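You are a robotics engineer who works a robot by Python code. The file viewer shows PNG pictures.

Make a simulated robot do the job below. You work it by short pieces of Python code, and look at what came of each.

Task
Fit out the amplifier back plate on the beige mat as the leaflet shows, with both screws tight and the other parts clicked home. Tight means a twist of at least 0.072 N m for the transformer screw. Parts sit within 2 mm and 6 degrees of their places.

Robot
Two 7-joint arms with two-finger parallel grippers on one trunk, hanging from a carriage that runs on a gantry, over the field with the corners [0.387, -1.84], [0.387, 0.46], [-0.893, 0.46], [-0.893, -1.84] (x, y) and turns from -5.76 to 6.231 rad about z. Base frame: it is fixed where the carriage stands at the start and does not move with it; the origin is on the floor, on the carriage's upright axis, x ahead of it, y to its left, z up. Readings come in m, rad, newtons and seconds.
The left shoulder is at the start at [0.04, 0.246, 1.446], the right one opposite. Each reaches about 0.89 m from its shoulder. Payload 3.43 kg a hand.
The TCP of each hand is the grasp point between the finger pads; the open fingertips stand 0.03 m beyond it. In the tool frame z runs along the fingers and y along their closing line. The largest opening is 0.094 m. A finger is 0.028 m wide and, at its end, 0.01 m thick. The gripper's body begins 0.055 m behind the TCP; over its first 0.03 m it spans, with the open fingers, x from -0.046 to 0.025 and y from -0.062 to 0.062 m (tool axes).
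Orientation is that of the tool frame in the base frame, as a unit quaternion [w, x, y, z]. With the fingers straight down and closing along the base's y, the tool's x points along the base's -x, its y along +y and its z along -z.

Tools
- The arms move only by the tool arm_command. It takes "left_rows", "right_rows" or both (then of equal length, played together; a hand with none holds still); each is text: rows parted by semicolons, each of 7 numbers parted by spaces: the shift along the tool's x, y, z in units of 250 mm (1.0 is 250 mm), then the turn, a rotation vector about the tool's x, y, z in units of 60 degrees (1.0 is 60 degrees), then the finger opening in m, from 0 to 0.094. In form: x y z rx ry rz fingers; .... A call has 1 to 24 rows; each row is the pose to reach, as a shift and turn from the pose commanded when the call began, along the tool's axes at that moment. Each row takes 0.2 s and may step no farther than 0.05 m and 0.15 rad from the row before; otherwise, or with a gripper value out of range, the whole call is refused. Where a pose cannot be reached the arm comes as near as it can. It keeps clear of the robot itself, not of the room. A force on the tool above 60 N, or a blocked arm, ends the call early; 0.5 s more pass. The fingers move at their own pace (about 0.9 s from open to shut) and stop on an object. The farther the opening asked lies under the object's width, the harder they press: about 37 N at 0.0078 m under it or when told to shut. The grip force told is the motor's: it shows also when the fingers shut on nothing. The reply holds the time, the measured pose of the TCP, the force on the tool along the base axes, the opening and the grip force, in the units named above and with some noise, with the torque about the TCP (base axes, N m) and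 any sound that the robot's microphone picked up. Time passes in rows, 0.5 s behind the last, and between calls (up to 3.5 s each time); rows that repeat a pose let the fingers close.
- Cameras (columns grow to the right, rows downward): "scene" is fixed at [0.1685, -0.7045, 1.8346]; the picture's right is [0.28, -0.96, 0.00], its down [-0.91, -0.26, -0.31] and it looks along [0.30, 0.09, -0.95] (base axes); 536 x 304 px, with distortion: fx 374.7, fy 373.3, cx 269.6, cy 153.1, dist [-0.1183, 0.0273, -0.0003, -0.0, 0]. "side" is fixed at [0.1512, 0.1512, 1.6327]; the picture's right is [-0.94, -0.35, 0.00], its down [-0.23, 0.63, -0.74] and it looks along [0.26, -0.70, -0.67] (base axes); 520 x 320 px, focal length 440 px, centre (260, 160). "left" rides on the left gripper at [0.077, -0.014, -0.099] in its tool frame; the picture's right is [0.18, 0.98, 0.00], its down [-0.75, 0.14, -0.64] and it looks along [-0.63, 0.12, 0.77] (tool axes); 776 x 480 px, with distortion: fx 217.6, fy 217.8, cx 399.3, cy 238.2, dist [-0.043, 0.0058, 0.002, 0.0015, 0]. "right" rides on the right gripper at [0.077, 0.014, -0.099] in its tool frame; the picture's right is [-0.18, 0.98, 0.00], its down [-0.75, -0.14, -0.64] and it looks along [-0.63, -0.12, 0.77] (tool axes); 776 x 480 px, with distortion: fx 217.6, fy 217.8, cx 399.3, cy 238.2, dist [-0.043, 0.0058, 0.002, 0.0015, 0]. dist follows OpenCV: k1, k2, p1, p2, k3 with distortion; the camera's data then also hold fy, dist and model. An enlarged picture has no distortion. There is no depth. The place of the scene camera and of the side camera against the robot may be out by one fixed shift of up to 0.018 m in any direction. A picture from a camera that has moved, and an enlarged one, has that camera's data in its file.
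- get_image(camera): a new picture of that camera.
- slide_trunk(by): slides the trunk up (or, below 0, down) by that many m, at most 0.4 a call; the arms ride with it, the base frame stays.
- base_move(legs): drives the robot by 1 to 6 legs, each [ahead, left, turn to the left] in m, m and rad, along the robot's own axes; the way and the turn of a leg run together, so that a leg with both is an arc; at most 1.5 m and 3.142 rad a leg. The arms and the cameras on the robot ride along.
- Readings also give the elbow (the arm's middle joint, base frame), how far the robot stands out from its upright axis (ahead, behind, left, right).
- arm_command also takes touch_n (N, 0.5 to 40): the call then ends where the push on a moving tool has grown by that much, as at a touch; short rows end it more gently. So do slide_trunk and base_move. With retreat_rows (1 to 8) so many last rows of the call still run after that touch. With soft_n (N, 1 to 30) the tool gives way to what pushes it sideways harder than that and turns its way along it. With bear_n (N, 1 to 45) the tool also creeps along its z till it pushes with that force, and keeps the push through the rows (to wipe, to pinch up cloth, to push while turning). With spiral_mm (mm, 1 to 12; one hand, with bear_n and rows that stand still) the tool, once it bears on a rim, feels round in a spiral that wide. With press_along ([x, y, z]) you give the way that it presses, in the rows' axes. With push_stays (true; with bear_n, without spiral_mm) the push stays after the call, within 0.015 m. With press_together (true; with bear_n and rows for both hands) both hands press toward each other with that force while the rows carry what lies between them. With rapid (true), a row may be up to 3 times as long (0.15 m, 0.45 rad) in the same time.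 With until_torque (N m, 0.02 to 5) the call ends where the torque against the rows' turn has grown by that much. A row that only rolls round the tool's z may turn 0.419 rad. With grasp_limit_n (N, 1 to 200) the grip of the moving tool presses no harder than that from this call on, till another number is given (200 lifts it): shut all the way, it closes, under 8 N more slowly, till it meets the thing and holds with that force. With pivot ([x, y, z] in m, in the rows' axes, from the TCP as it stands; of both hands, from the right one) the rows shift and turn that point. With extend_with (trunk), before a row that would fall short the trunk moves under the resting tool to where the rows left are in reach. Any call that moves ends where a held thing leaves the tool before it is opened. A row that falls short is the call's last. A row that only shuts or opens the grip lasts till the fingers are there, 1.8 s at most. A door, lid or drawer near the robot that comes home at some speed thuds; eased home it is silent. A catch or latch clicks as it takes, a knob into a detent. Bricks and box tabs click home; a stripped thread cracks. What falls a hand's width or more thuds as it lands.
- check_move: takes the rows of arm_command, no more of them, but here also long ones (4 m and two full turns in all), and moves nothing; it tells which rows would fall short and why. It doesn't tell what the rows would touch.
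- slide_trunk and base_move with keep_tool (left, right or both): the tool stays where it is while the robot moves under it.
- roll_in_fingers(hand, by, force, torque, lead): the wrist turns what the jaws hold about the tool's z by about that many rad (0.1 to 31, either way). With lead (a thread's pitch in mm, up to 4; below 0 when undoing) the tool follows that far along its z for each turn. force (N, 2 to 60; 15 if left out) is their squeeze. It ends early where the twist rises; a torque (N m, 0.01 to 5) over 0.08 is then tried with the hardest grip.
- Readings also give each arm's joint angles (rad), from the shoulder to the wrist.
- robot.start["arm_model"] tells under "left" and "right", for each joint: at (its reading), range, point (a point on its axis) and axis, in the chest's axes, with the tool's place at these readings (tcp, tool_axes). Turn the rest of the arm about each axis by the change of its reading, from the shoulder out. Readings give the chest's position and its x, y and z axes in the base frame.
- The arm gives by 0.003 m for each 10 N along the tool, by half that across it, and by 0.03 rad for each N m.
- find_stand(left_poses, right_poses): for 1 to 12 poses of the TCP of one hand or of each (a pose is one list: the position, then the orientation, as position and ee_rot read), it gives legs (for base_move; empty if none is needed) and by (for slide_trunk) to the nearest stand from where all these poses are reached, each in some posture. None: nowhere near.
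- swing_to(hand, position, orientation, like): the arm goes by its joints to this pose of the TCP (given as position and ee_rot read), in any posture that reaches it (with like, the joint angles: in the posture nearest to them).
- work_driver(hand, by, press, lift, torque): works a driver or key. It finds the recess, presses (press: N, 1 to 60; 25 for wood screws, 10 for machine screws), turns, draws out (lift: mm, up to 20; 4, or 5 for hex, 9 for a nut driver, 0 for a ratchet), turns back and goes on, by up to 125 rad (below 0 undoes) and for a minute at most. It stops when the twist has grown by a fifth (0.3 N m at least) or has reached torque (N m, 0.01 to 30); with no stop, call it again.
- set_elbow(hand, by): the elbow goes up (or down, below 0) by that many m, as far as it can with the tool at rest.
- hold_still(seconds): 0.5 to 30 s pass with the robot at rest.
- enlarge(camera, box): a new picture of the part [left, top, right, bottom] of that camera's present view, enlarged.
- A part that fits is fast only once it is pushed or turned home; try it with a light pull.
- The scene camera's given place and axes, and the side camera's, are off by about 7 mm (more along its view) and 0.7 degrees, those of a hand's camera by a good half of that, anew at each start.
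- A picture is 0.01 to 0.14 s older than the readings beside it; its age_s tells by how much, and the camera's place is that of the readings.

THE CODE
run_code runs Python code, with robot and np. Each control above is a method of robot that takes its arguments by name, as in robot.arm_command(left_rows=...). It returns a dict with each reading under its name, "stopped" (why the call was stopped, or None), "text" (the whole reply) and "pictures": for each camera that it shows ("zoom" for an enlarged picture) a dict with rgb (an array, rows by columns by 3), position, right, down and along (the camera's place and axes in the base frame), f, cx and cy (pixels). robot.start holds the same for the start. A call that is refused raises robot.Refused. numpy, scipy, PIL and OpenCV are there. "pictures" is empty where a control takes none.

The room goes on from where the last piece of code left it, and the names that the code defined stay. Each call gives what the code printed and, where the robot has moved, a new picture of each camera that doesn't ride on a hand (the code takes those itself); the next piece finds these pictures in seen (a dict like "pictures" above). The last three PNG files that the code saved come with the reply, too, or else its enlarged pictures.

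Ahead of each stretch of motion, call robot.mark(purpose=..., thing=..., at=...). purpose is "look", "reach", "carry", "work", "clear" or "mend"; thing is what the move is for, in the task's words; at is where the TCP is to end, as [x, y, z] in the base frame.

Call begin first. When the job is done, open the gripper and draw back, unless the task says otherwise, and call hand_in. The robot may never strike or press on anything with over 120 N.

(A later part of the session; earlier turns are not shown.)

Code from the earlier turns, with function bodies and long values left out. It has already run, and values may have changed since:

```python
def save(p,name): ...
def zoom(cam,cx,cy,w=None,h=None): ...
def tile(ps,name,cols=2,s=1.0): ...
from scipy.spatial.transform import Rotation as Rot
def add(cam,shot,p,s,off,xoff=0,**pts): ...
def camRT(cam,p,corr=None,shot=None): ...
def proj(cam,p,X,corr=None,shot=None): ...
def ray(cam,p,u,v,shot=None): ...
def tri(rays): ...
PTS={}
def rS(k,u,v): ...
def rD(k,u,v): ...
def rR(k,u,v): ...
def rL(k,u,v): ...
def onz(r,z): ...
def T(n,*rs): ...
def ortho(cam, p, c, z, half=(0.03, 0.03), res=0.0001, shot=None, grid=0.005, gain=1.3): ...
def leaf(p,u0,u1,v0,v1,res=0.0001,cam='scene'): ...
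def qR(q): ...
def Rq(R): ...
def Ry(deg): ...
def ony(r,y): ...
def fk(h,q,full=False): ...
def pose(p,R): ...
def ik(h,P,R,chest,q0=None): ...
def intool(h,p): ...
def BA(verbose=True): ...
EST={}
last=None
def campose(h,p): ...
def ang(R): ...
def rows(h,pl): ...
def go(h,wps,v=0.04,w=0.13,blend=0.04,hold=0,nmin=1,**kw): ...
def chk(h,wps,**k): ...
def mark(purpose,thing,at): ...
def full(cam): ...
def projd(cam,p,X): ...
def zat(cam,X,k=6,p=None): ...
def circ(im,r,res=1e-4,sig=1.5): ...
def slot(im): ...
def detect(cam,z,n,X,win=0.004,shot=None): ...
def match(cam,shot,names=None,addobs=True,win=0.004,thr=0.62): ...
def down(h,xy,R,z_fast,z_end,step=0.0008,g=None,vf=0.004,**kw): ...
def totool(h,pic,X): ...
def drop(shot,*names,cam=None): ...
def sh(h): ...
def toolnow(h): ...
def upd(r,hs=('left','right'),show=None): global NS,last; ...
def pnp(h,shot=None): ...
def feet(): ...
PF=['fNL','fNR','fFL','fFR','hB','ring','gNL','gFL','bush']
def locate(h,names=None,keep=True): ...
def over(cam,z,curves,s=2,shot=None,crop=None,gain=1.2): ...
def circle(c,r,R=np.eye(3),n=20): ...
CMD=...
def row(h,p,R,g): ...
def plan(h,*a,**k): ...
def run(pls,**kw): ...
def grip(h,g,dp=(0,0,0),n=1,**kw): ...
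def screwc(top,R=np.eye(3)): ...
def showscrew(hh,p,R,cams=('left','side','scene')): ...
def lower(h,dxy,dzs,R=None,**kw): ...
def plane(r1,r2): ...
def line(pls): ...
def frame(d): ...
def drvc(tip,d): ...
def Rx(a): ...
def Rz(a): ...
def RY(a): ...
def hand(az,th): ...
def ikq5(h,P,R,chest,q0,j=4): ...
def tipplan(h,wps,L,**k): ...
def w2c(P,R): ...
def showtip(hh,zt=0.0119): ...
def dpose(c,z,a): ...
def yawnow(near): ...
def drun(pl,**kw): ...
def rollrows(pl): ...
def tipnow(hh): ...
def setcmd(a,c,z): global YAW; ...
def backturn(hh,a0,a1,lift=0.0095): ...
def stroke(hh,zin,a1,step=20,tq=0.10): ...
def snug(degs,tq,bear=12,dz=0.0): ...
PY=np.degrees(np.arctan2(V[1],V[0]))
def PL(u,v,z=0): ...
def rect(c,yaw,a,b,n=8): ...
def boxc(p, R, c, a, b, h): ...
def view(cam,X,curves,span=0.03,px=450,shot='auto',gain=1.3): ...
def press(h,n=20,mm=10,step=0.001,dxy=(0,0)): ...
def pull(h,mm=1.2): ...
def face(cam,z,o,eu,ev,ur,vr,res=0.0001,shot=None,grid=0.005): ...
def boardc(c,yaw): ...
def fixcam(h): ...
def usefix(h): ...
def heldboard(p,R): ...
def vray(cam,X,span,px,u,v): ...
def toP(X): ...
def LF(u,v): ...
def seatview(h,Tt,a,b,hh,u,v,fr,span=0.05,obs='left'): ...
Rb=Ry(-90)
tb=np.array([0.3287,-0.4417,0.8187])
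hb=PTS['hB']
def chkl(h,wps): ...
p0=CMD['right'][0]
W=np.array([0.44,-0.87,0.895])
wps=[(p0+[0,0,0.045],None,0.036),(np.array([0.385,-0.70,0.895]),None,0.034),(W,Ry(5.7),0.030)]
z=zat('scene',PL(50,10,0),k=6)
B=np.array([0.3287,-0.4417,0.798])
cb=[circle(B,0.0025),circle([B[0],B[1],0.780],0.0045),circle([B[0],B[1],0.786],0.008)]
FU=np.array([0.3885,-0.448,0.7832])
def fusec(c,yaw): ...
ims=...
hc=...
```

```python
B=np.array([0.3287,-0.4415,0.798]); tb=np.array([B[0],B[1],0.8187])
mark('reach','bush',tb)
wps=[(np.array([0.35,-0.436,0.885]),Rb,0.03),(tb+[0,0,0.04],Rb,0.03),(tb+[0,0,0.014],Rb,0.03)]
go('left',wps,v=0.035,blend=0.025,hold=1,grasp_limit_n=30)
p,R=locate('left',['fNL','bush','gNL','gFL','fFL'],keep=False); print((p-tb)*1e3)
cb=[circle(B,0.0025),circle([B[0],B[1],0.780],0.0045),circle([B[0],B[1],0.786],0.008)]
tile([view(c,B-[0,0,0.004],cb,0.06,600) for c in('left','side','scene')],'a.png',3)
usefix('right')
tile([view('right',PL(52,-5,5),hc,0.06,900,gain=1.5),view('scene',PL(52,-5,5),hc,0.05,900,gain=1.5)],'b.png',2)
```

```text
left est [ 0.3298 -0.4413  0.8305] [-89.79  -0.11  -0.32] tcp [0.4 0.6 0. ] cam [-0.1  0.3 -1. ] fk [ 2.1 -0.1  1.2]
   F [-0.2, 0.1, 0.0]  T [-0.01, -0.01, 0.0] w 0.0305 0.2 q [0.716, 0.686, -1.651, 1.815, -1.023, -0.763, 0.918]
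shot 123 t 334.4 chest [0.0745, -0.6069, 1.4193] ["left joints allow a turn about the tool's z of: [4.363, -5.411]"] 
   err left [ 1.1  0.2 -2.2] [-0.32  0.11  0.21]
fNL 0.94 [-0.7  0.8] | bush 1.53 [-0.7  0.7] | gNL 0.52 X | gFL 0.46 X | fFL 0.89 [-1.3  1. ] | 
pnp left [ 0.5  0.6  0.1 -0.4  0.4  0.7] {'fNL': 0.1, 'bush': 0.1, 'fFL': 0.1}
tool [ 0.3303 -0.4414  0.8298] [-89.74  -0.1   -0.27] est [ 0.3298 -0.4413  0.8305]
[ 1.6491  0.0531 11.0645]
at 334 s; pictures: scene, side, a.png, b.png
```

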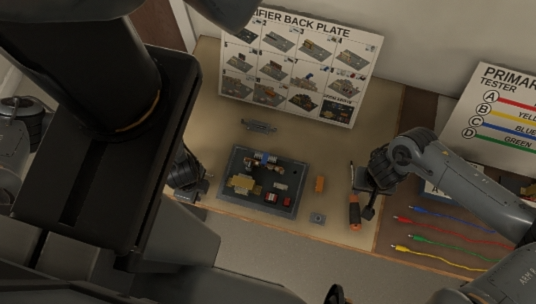

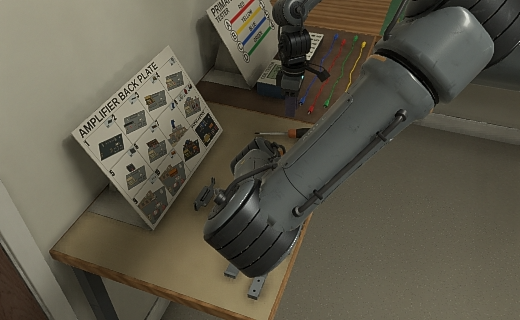

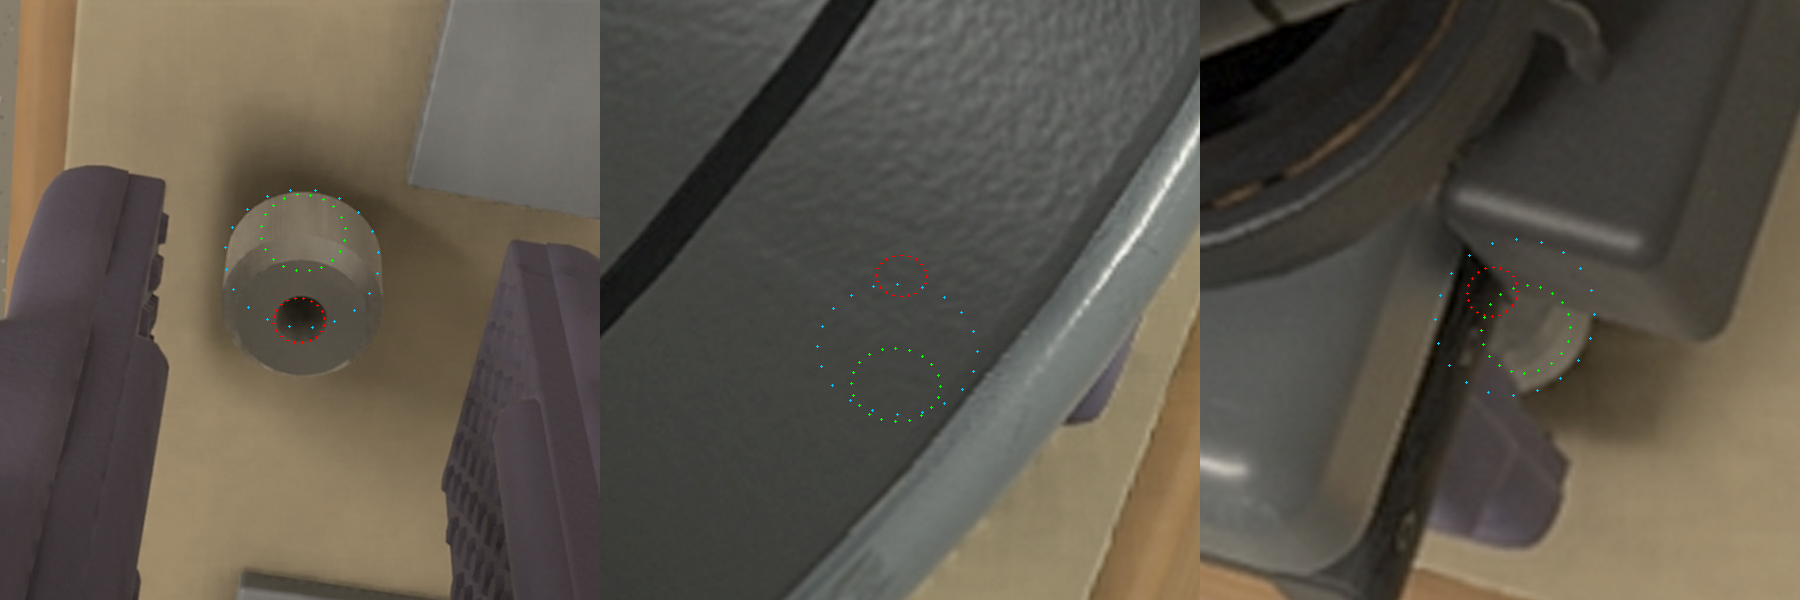

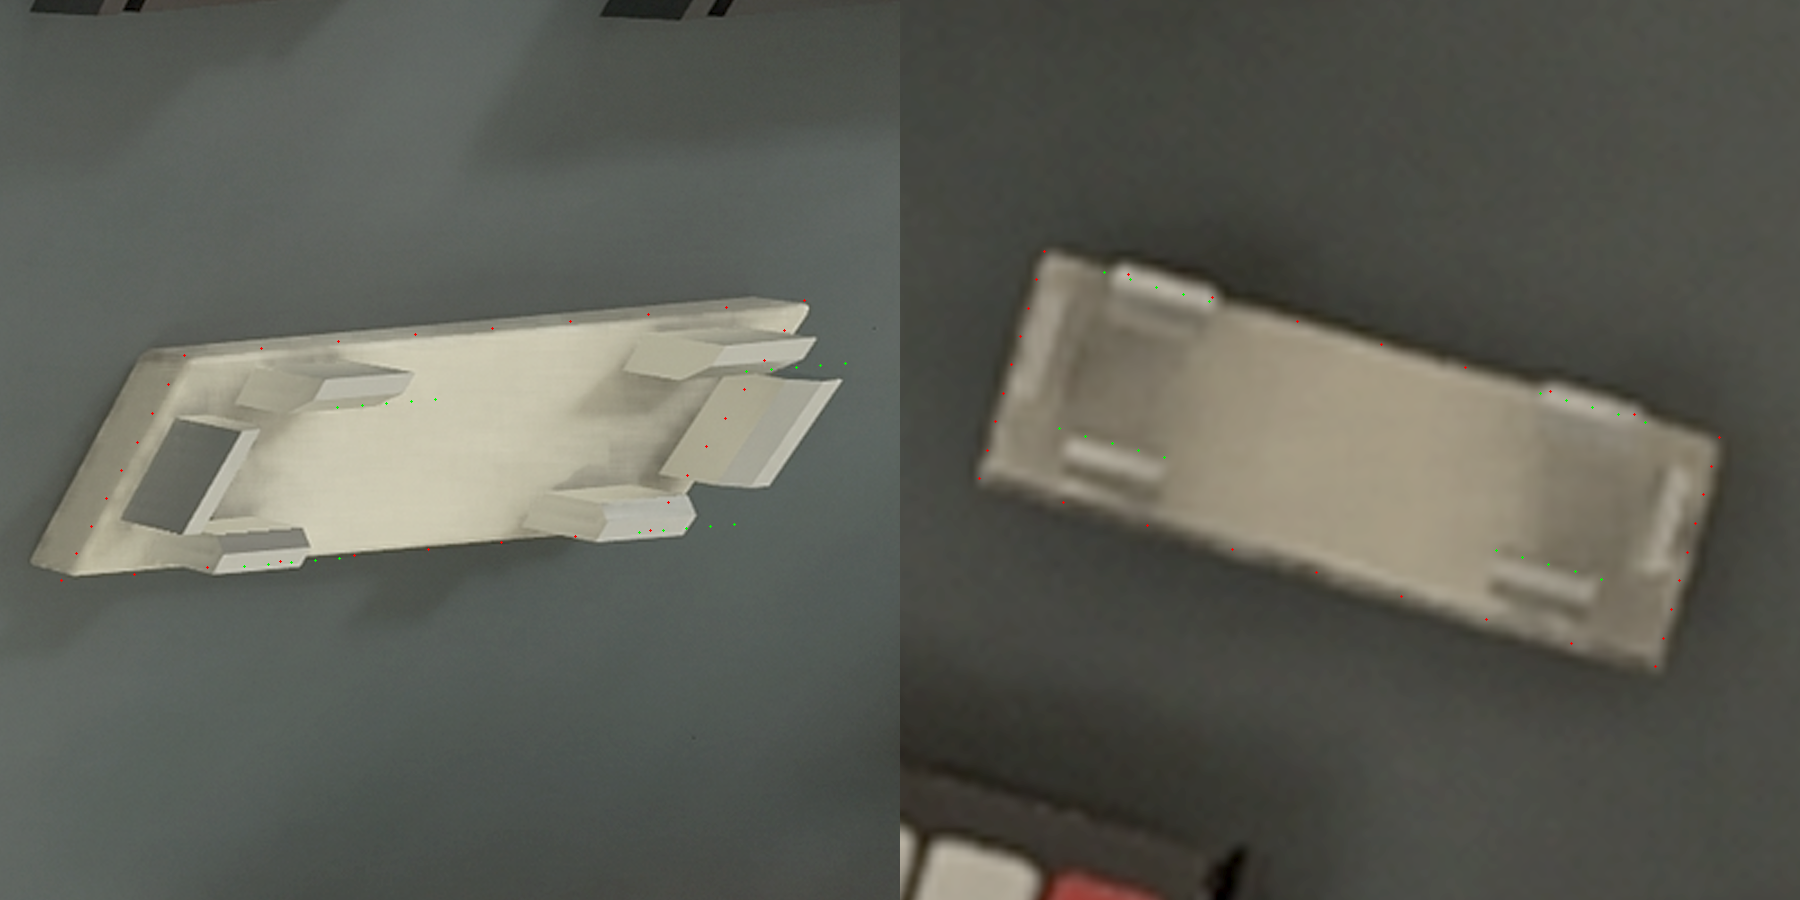

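```python
lower('left',(-0.0011,0),[0.004,0.008,0.012],touch_n=3)
p,R=locate('left',['fNL','bush','fFL'],keep=False); print((p-tb)*1e3, R.T@(B-p)*1e3)
tile([view(c,B-[0,0,0.004],cb,0.06,700) for c in('left','scene')],'a.png',2)
```

```text
left est [ 0.3278 -0.4423  0.819 ] [-89.79  -0.09  -0.39] tcp [ 0.5 -0.4 -0.4] cam [1.1 1.2 0. ] fk [ 1.4 -0.2  1. ]
   F [-0.3, -0.1, -0.2]  T [0.0, 0.0, 0.04] w 0.0305 0.1 q [0.7, 0.677, -1.662, 1.784, -0.979, -0.764, 0.88]
shot 124 t 335.5 chest [0.0745, -0.607, 1.4192] ["left joints allow a turn about the tool's z of: [4.363, -5.411]"] 
   err left [ 0.2 -0.8 -1.7] [-0.39  0.09  0.21]
fNL 0.94 [0.4 0.1] | bush 1.5 [0.3 0.3] | fFL 0.9 [1.  0.2] | 
pnp left [-0.3  0.1  0.7  0.3 -0.7  0.4] {'fNL': 0.2, 'bush': 0.2, 'fFL': 0.0}
tool [ 0.3286 -0.4418  0.8186] [-89.71  -0.09  -0.38] est [ 0.3278 -0.4423  0.819 ]
[-0.134  -0.2617 -0.1143] [ 0.3982  0.1673 20.5833]
at 335 s; pictures: scene, side, a.png
```

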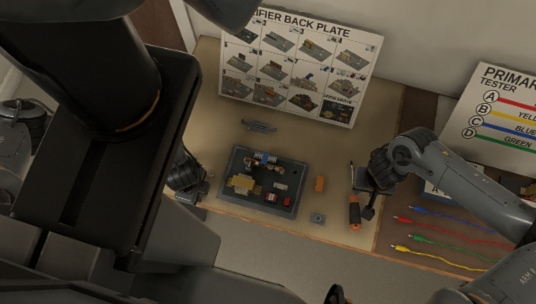

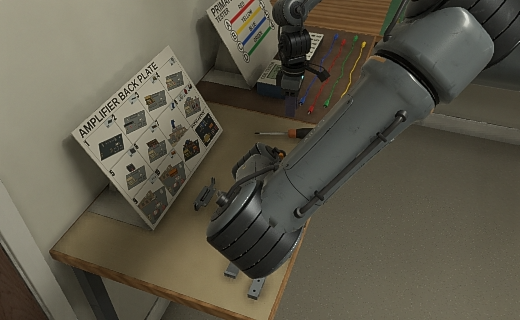

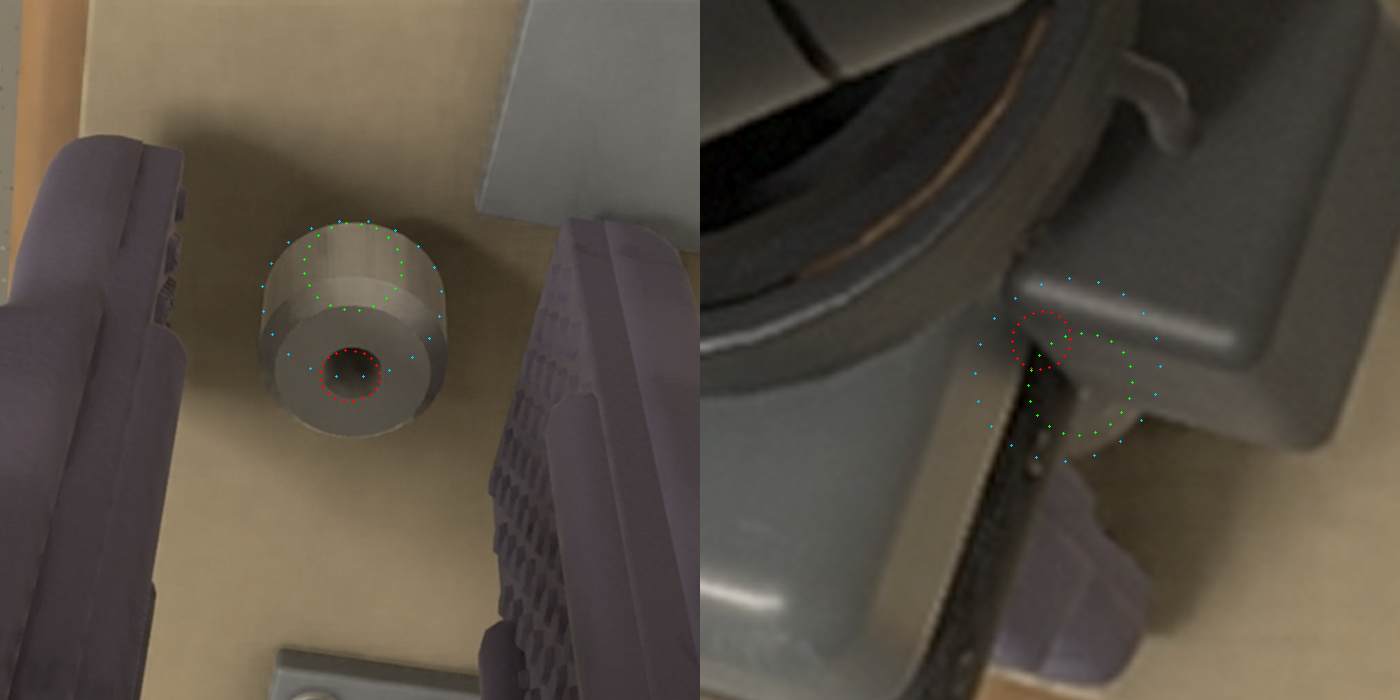

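```python
grip('left',0.0,dp=(0,0,-0.0003),grasp_limit_n=35)
p,R=locate('left',['fNL','fFL'],keep=False)
z=zat('left',B); sc,Y,im=detect('left',z,'bush',B,0.004); u,v=proj('left',z,Y); t,d=ray('left',z,u,v,sh('left')); Bn=t+d*(0.798-t[2])/d[2]
Tb=R.T@(Bn-p); print(Bn,Tb*1e3)
def bushc(p,R,T): return [p+circle(T,0.0025)@R.T,p+circle(T+[0,0,0.018],0.0045)@R.T,p+circle(T+[0,0,0.012],0.008)@R.T]
tile([view('left',B-[0,0,0.004],bushc(p,R,Tb),0.05,800)],'a.png',1)
PF=[n for n in PF if n!='bush']
```

```text
left est [ 0.3274 -0.4405  0.819 ] [-89.74  -0.09  -0.35] tcp [ 1.7  1.2 -0.5] cam [0.6 0.1 0.2] fk [ 0.8 -0.6  1. ]
   F [0.2, 0.9, 0.8]  T [-0.01, 0.03, 0.0] w 0.0147 37.8 q [0.698, 0.681, -1.662, 1.787, -0.977, -0.766, 0.88]
shot 125 t 336.4 chest [0.0745, -0.6069, 1.4192] ["left joints allow a turn about the tool's z of: [4.363, -5.411]"] 
   err left [-0.2  1.  -1.4] [-0.35  0.09  0.26]
fNL 0.94 [0.9 0.1] | fFL 0.91 [1.7 0.3] | 
pnp left [-0.7  0.   0.8  0.  -1.   0.8] {'fNL': 0.1, 'fFL': 0.1}
tool [ 0.3273 -0.4411  0.8186] [-89.72  -0.1   -0.32] est [ 0.3274 -0.4405  0.819 ]
[ 0.3271 -0.4416  0.798 ] [-0.4372 -0.1512 20.6132]
at 336 s; pictures: scene, side, a.png
```

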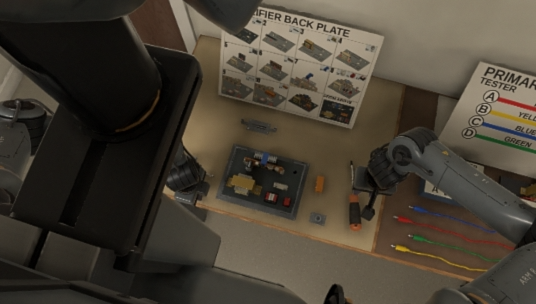

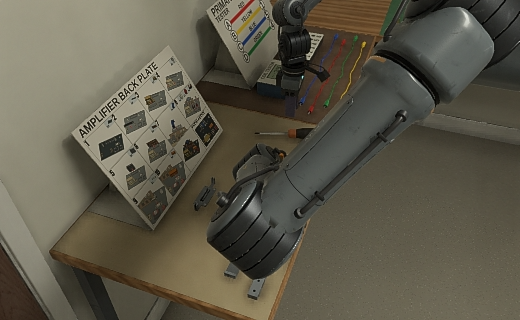

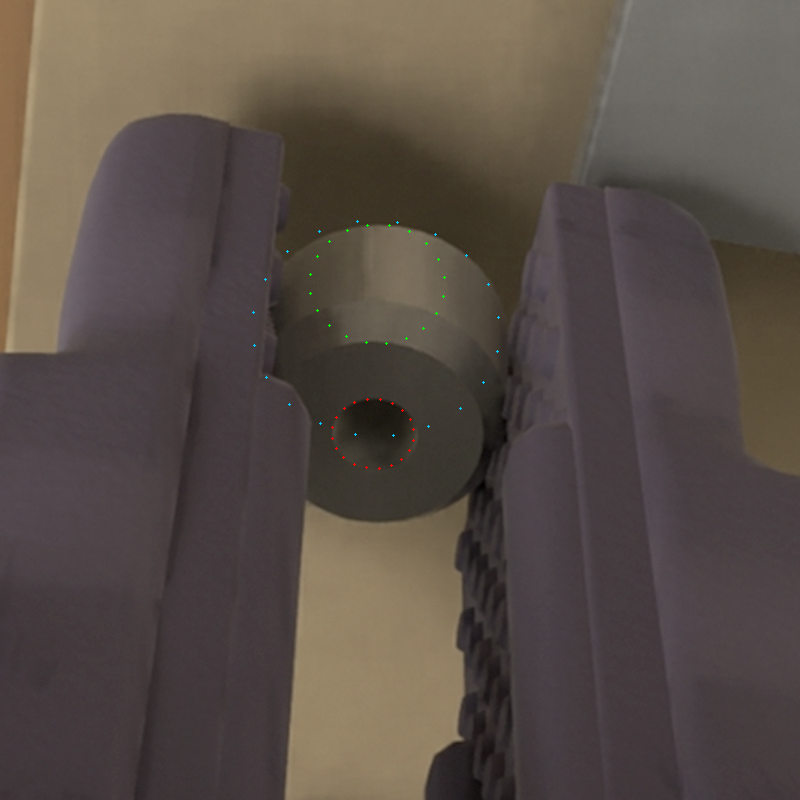

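```python
hb=PTS['hB'].copy(); seat=hb-Rb@(Tb+[0,0,0.012]); print(seat)
mark('carry','bush',seat)
p0=CMD['left'][0]
wps=[(p0+[0,0,0.045],None,None),(np.array([0.345,-0.48,0.906]),None,None),(np.array([0.452,-0.677,0.906]),None,None),(seat+[0,0,0.045],None,None),(seat+[0,0,0.013],None,None)]
chk('left',wps,v=0.033,blend=0.025)
go('left',wps,v=0.033,blend=0.025,hold=1)
FL=['fFL','fNL','gFL','gNL','fFR','fNR','ring']
def bview():
    p,R=locate('left',FL,keep=False); usefix('right')
    print('off',(p+R@(Tb+[0,0,0.012])-hb)*1e3)
    cur=bushc(p,R,Tb)+[circle(hb,0.005)]
    tile([view(c,hb+[0,0,0.004],cur,0.05,650,gain=1.6) for c in('left','right','scene')],'a.png',3)
    return p,R
p,R=bview()
```

```text
[ 0.4608 -0.6853  0.8283]
13 every row is in reach
left est [ 0.4625 -0.6832  0.8427] [-89.79  -0.05  -0.34] tcp [-0.1  0.9  0.1] cam [-0.4 -0.7 -0.2] fk [ 1.9 -0.2  1. ]
   F [-0.1, 0.1, 0.0]  T [0.0, -0.02, 0.02] w 0.0147 37.0 q [1.016, -0.157, -1.854, 0.97, -1.098, -0.344, 1.11]
shot 126 t 339.4 chest [0.0744, -0.6069, 1.4193] ["left joints allow a turn about the tool's z of: [4.538, -3.142]"] 
   err left [1.7 2.1 1.4] [-0.34  0.05  0.21]
gFL 0.94 [-0.3  0.6] | gNL 0.94 [-0.2  0.7] | fFR 0.36 X | fNR 0.46 X | ring 1.98 [-0.3  0.7] | 
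pnp left [ 0.3  0.4  0.  -0.2  0.3 -0.5] {'gFL': 0.2, 'gNL': 0.3, 'ring': 0.2}
tool [ 0.4625 -0.6842  0.8427] [-89.75  -0.04  -0.37] est [ 0.4625 -0.6832  0.8427]
off [ 1.6758  0.8753 14.4467]
at 339 s; pictures: scene, side, a.png
```

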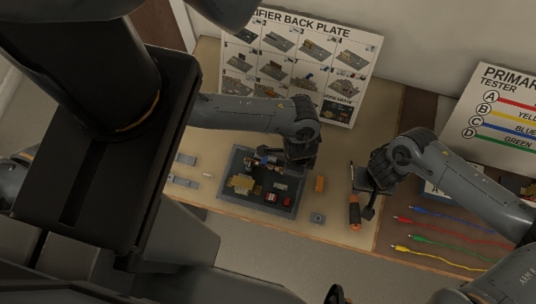

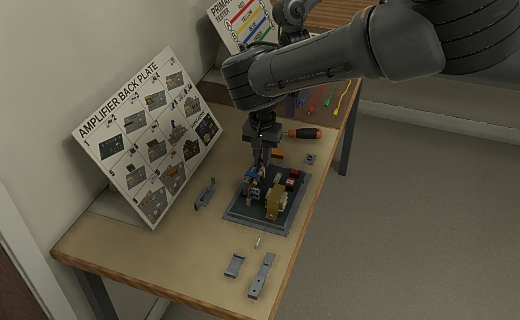

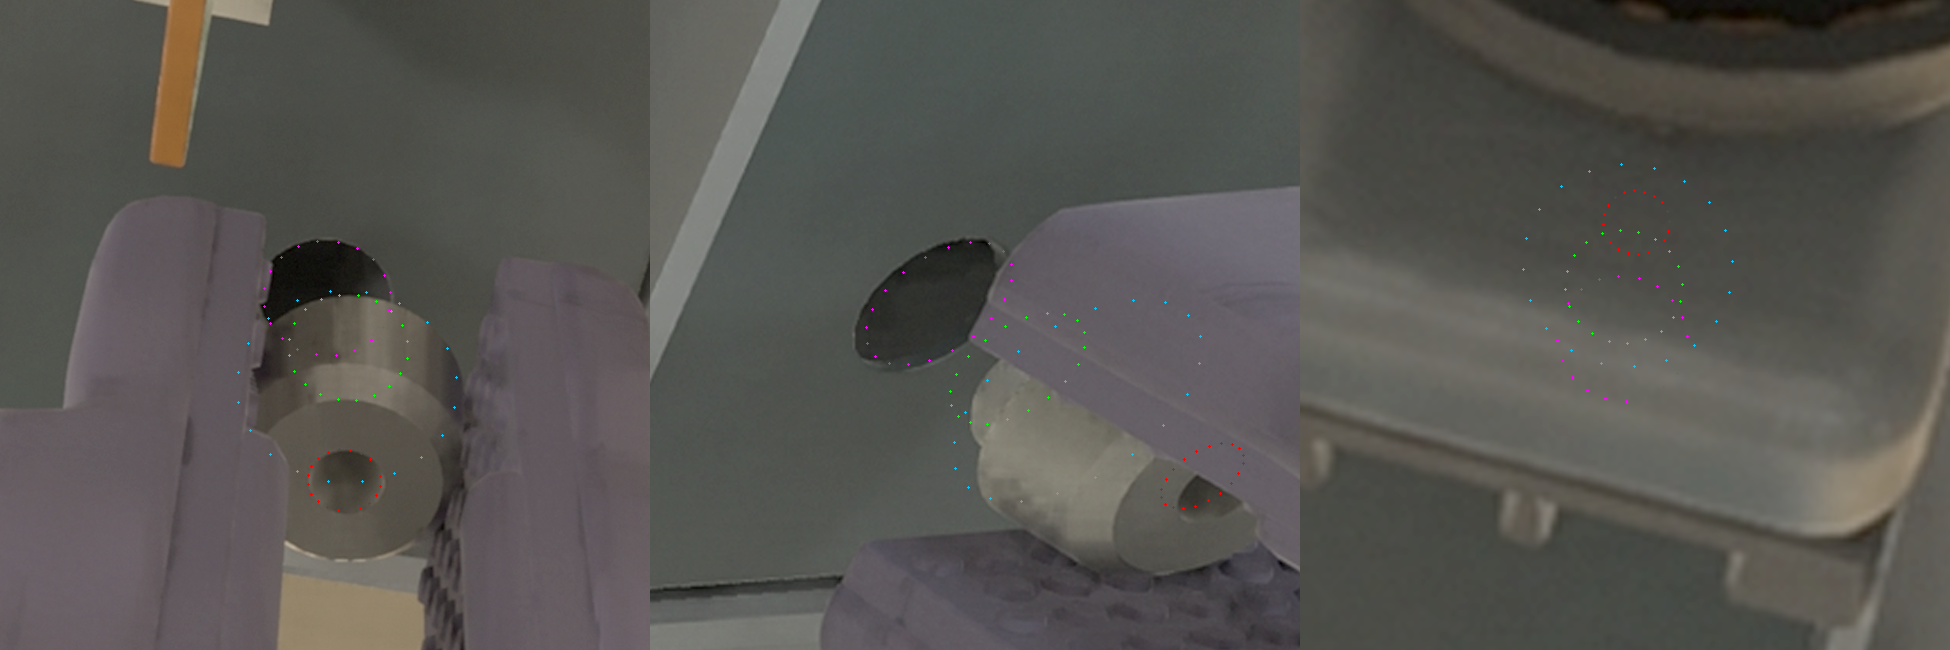

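```python
locate('right',['fNR','ring','fFR'],keep=False)
p,R=toolnow('left')
cur=bushc(p,R,Tb)+[circle(hb,0.0052)]
X0=hb+[0,0,0.010]
tile([view(c,X0,cur,0.045,900,gain=1.6) for c in('left','right')],'a.png',2)
tile([view('side',X0,cur,0.06,700,gain=1.6),view('side',FU,fusec(FU,0),0.045,700)],'b.png',2)
```

```text
ring 2.08 [ 1.2 -0.9] | fFR 0.89 [ 1.4 -0.8] | 
pnp right [ 0.8 -0.9 -0.5  1.1  0.5  0. ] {'ring': 0.1, 'fFR': 0.1}
tool [ 0.4405 -0.8723  0.8947] [ 5.82 -0.26  0.24] est [ 0.4407 -0.8729  0.8952]
at 339 s; pictures: a.png, b.png
```

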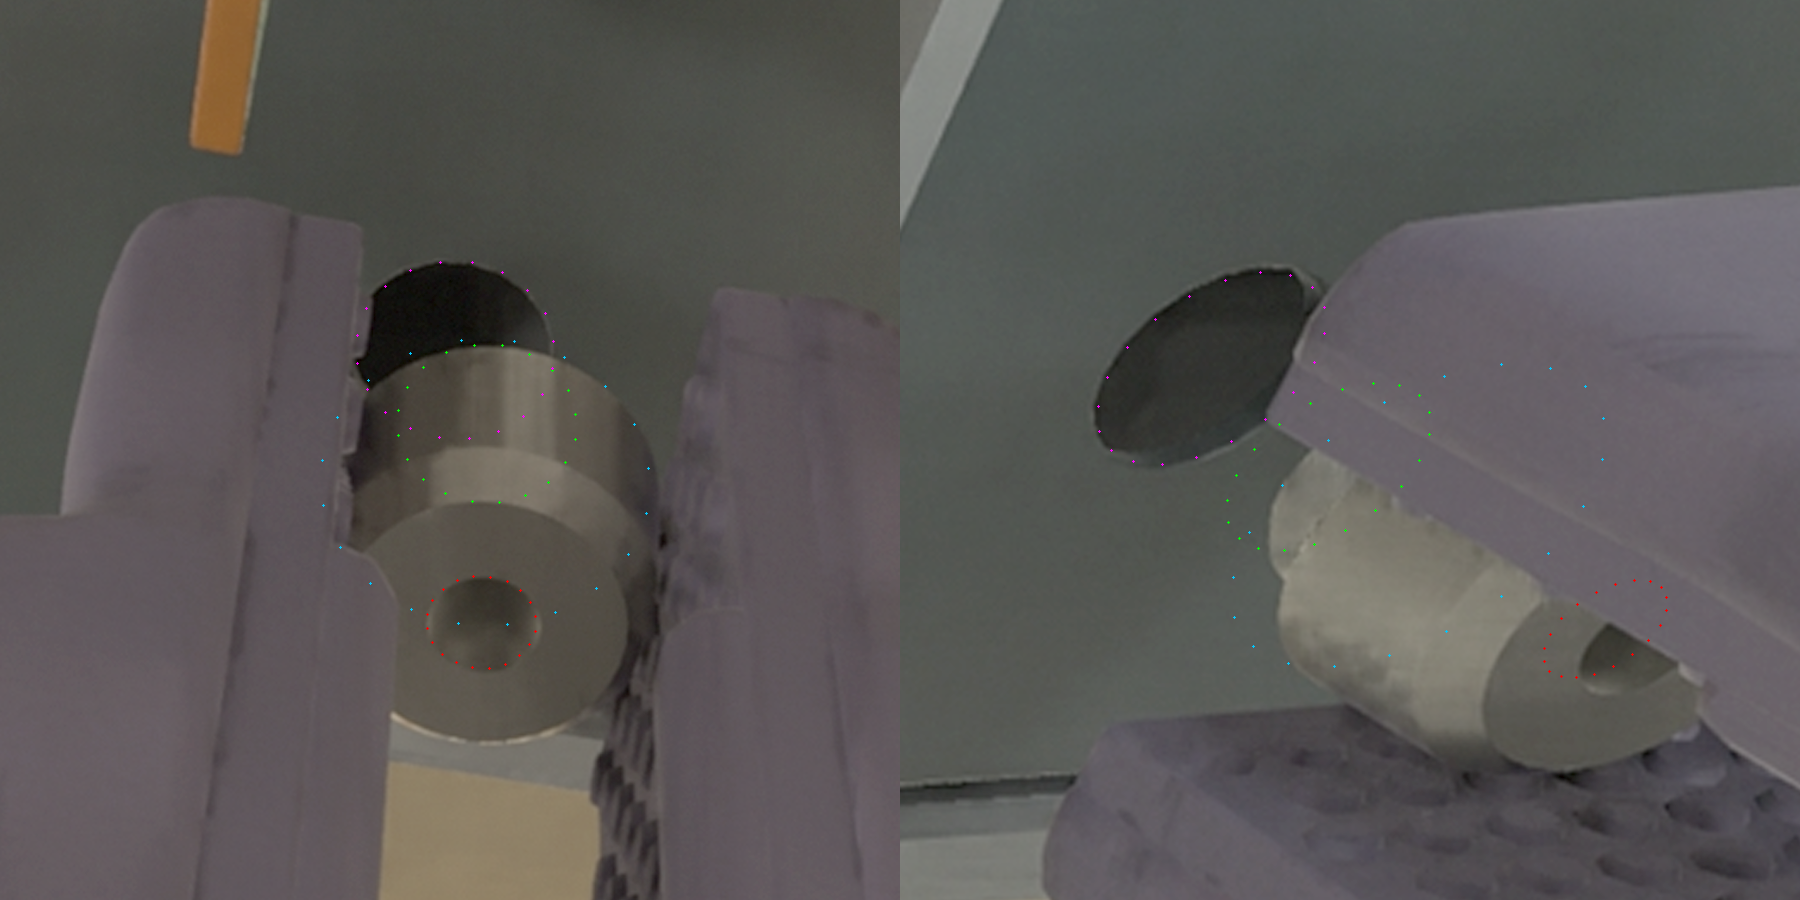

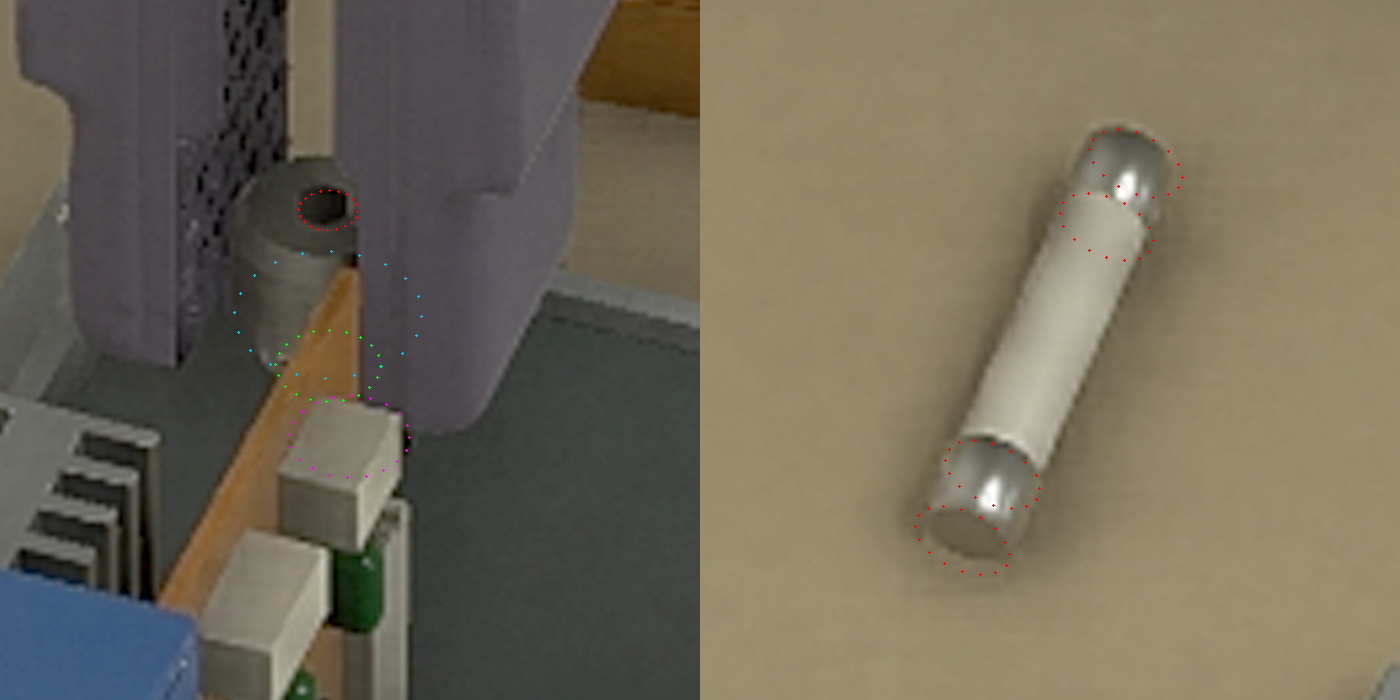

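```python
rl=vray('left',X0,0.045,900,483,623); rr=vray('right',X0,0.045,900,1644,643); rs=vray('side',X0,0.06,700,323,205)
for rs_ in ([rl,rr],[rl,rr,rs],[rr,rs]):
    X=tri(rs_); print((X-hb)*1e3, R.T@(X-p)*1e3)
print(CMD['left'][0],p)
```

```text
[ 1.7141  1.7832 27.7878] [ 0.3853 -0.1185 19.2666]
[ 1.7516  1.8185 27.7551] [ 0.4206 -0.0808 19.299 ]
[ 1.8147  1.844  27.7293] [ 0.446  -0.0176 19.3246]
[ 0.4608 -0.6853  0.8413] [ 0.4625 -0.6842  0.8427]
at 339 s; pictures: 1842_zoom.png, 1844_zoom.png, 1846_zoom.png
```

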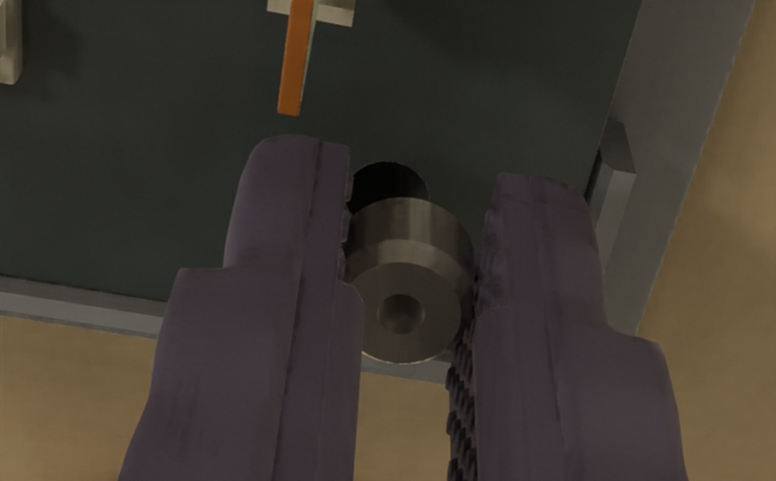

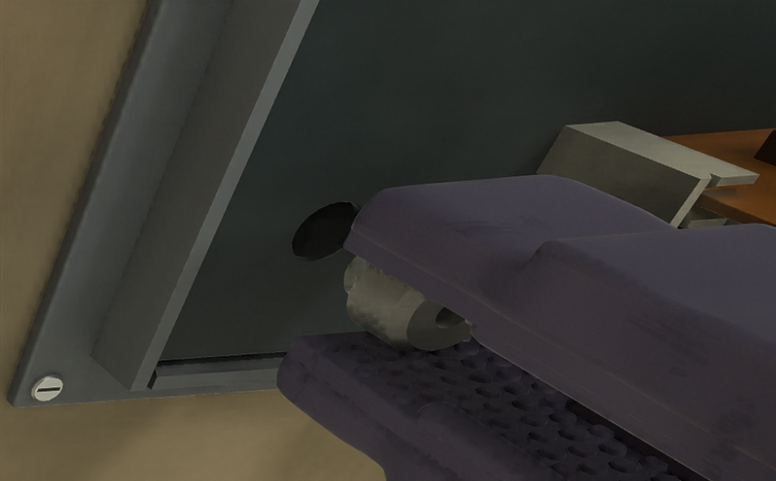

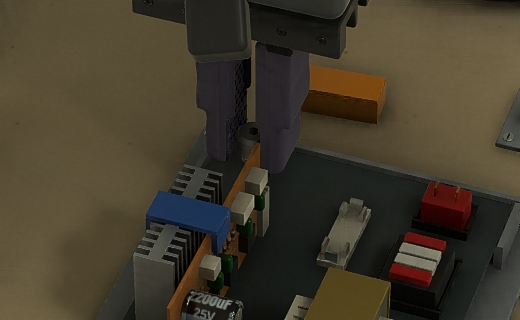

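```python
Tb=np.array([0.42,-0.08,19.3])*1e-3
lower('left',(-0.0012,-0.0014),[0.003,0.005,0.007],touch_n=3)
def bview():
    p,R=locate('left',FL,keep=False); locate('right',['ring','fFR'],keep=False)
    print('off',(p+R@(Tb+[0,0,0.012])-hb)*1e3)
    cur=bushc(p,R,Tb)+[circle(hb,0.0052)]
    tile([view(c,hb+[0,0,0.006],cur,0.045,650,gain=1.6) for c in('left','right','side')],'a.png',3)
    return p,R
p,R=bview()
```

```text
left est [ 0.4592 -0.6846  0.8343] [-89.75  -0.04  -0.38] tcp [-1.1  0.  -0.8] cam [-0.5 -0.3  0.1] fk [ 2.4 -0.1  1.4]
   F [-0.4, -0.7, 0.1]  T [0.01, 0.02, 0.01] w 0.0147 37.0 q [1.0, -0.166, -1.862, 0.946, -1.08, -0.344, 1.096]
shot 127 t 340.3 chest [0.0744, -0.6069, 1.4193] ["left joints allow a turn about the tool's z of: [4.538, -3.142]"] 
   err left [-0.5  2.1 -0. ] [-0.38  0.04  0.25]
gFL 0.94 [-0.8 -0.8] | gNL 0.94 [-0.9 -0.8] | fFR 0.29 X | fNR 0.55 X | ring 1.87 [-0.9 -0.8] | 
pnp left [ 0.5 -0.4  0.2  0.3  0.6 -0. ] {'gFL': 0.2, 'gNL': 0.1, 'ring': 0.3}
tool [ 0.4592 -0.6846  0.834 ] [-89.65   0.04  -0.32] est [ 0.4592 -0.6846  0.8343]
ring 2.09 [ 1.1 -0.9] | fFR 0.9 [ 1.2 -0.9] | 
pnp right [ 0.7 -0.8 -0.6  0.9  0.6 -0.1] {'ring': 0.0, 'fFR': 0.1}
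tool [ 0.4404 -0.8724  0.8947] [ 5.82 -0.25  0.26] est [ 0.4408 -0.8728  0.8951]
off [-1.5838  1.3695  6.9887]
at 340 s; pictures: scene, side, a.png
```

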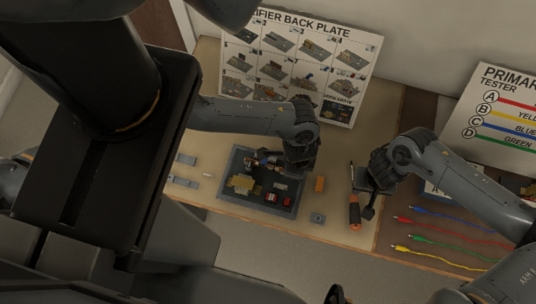

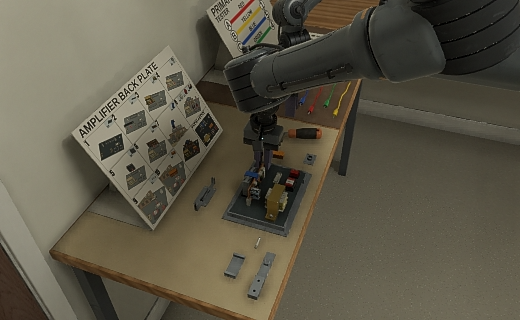

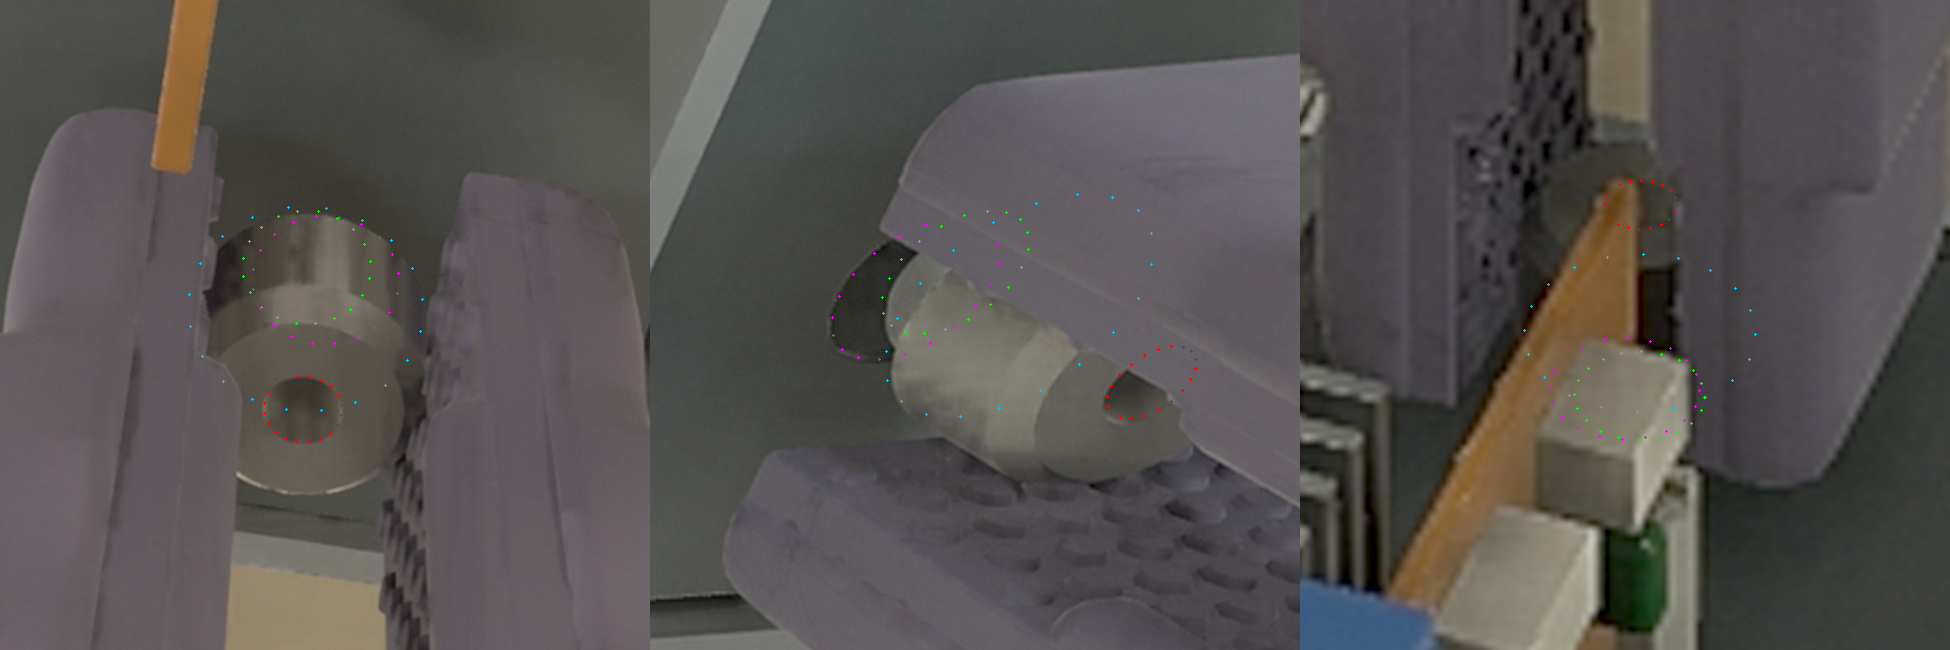

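```python
lower('left',(0.0014,-0.0011),[0.0001,0.0004]+list(np.arange(0.001,0.0095,0.0008)),touch_n=5)
p,R=bview()
```

```text
left est [ 0.4606 -0.6866  0.8271] [-89.79  -0.13  -0.24] tcp [0.8 0.2 0.4] cam [ 0.   0.7 -0.7] fk [ 1.4 -0.7  1.4]
   F [-1.4, 2.1, 3.5]  T [0.06, 0.03, -0.03] w 0.0147 36.2 q [0.986, -0.19, -1.871, 0.895, -1.066, -0.333, 1.073]
shot 128 t 343.2 chest [0.0744, -0.6066, 1.4193] ["left joints allow a turn about the tool's z of: [4.538, -3.142]", 'heard: snap'] 
   err left [-0.4  1.2  1.9] [-0.24  0.13  0.21]
gFL 0.93 [0.1 1.6] | gNL 0.94 [0.2 1.6] | fFR 0.48 X | fNR 0.46 X | ring 0.83 [0.1 1.7] | 
pnp left [ 0.1  1.   0.  -0.5  0.2 -0.6] {'gFL': 0.1, 'gNL': 0.1, 'ring': 0.3}
tool [ 0.461  -0.6867  0.8271] [-89.73  -0.17  -0.26] est [ 0.4606 -0.6866  0.8271]
ring 2.08 [ 1.1 -0.9] | fFR 0.9 [ 1.2 -0.8] | 
pnp right [ 0.7 -0.8 -0.6  1.1  0.3  0.2] {'ring': 0.1, 'fFR': 0.1}
tool [ 0.4405 -0.872   0.8946] [ 5.8  -0.25  0.27] est [ 0.4408 -0.8724  0.895 ]
off [ 0.0791 -0.6592  0.1189]
at 343 s; pictures: scene, side, a.png
```

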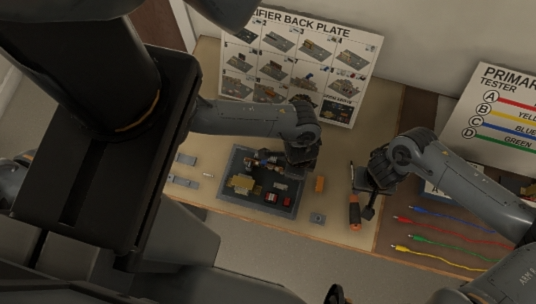

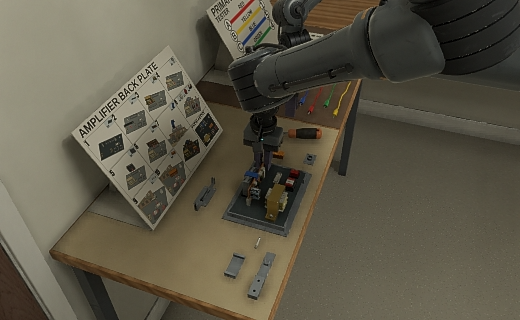

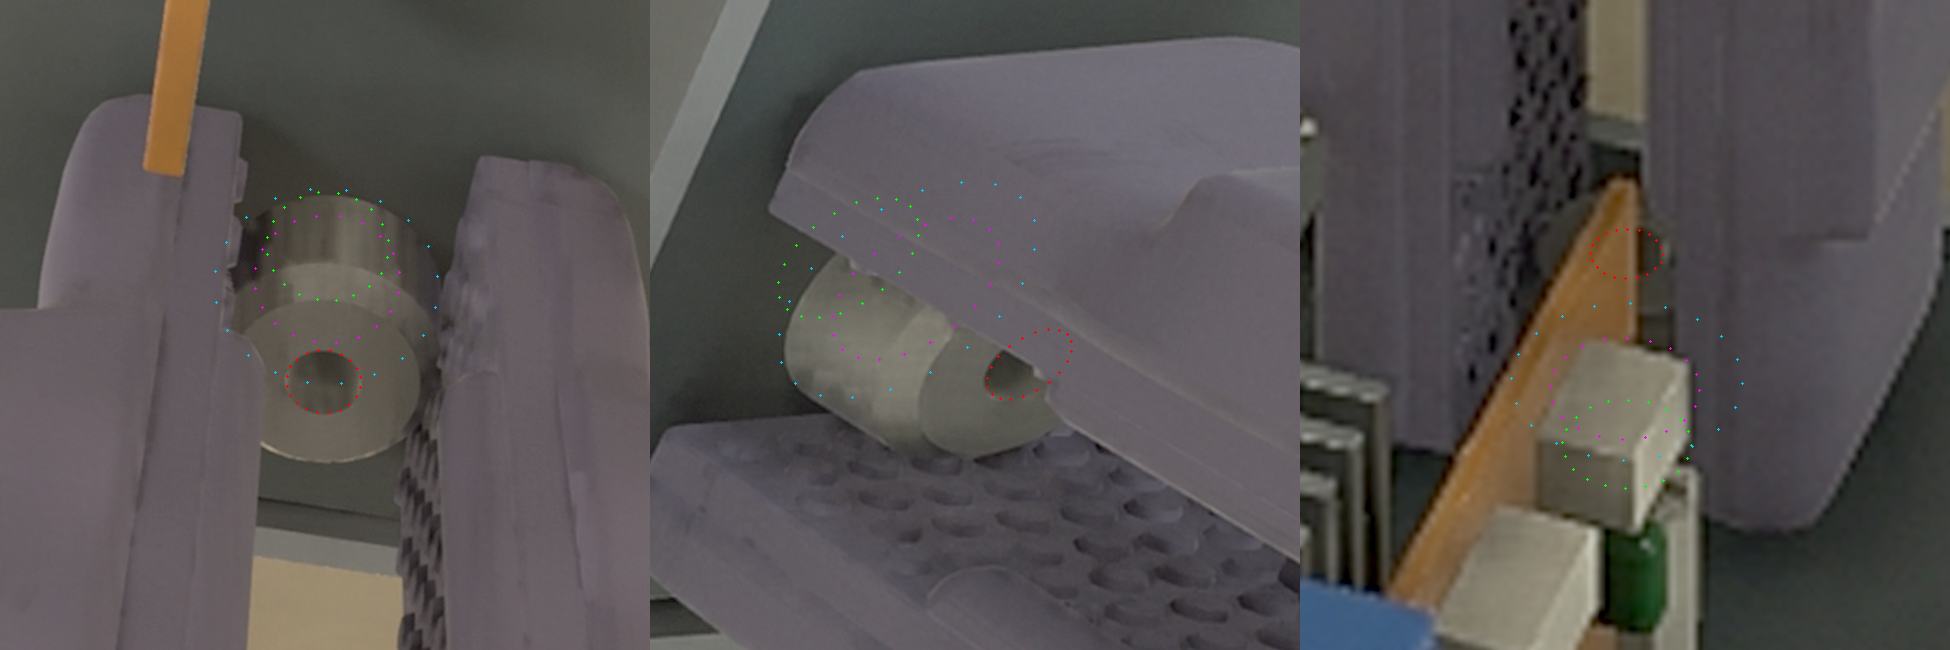

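```python
mark('work','bush',EST['left'][0])
press('left',13,dxy=(0,0.0005))
pull('left',1.1)
p,R=bview()
```

```text
left est [ 0.4603 -0.6853  0.8261] [-89.82  -0.09  -0.33] tcp [ 0.  -0.7  0.9] cam [ 0.1  0.1 -0.9] fk [ 1.6 -0.1  1.3]
   F [-0.6, 0.0, -0.4]  T [-0.02, 0.03, -0.04] w 0.0147 37.1 q [0.984, -0.183, -1.869, 0.901, -1.065, -0.337, 1.07]
shot 129 t 344.9 chest [0.0745, -0.6069, 1.4192] ["left joints allow a turn about the tool's z of: [4.538, -3.142]", "stopped in row 6 (left hand): the force on the tool changed by as much as was asked; the commanded pose now lies on the row's line, as far along as the tool got"] 
   err left [-0.8  2.   0. ] [-0.33  0.09  0.18]
   sank 1.1
left est [ 0.4603 -0.6859  0.8263] [-89.81  -0.07  -0.26] tcp [-0.  -0.1  0.7] cam [ 0.   0.6 -1.1] fk [ 1.6 -0.7  1.6]
   F [-0.9, 1.6, -2.4] [0.09, 0.98, -2.76] T [0.01, 0.04, -0.03] w 0.0147 37.0 q [0.984, -0.187, -1.869, 0.897, -1.065, -0.337, 1.07]
shot 130 t 345.6 chest [0.0744, -0.6067, 1.4193] ["left joints allow a turn about the tool's z of: [4.538, -3.142]"] 
   err left [-0.7  1.4 -0.9] [-0.26  0.07  0.19]
   rose 0.2
gFL 0.94 [0.5 1.9] | gNL 0.95 [0.7 2.1] | fFR 0.45 X | fNR 0.46 X | ring 0.6 X | 
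pnp left [-0.1  1.1 -0.1 -0.7 -0.2 -0.8] {'gFL': 0.3, 'gNL': 0.4}
tool [ 0.4604 -0.6862  0.826 ] [-89.75  -0.07  -0.32] est [ 0.4603 -0.6859  0.8263]
ring 2.06 [ 1.1 -0.9] | fFR 0.9 [ 1.3 -0.9] | 
pnp right [ 0.8 -0.8 -0.5  0.9  0.8 -0.2] {'ring': 0.0, 'fFR': 0.1}
tool [ 0.4405 -0.8721  0.8947] [ 5.83 -0.25  0.27] est [ 0.4404 -0.8727  0.895 ]
off [-0.4497 -0.1626 -0.96  ]
at 346 s; pictures: scene, side, a.png
```

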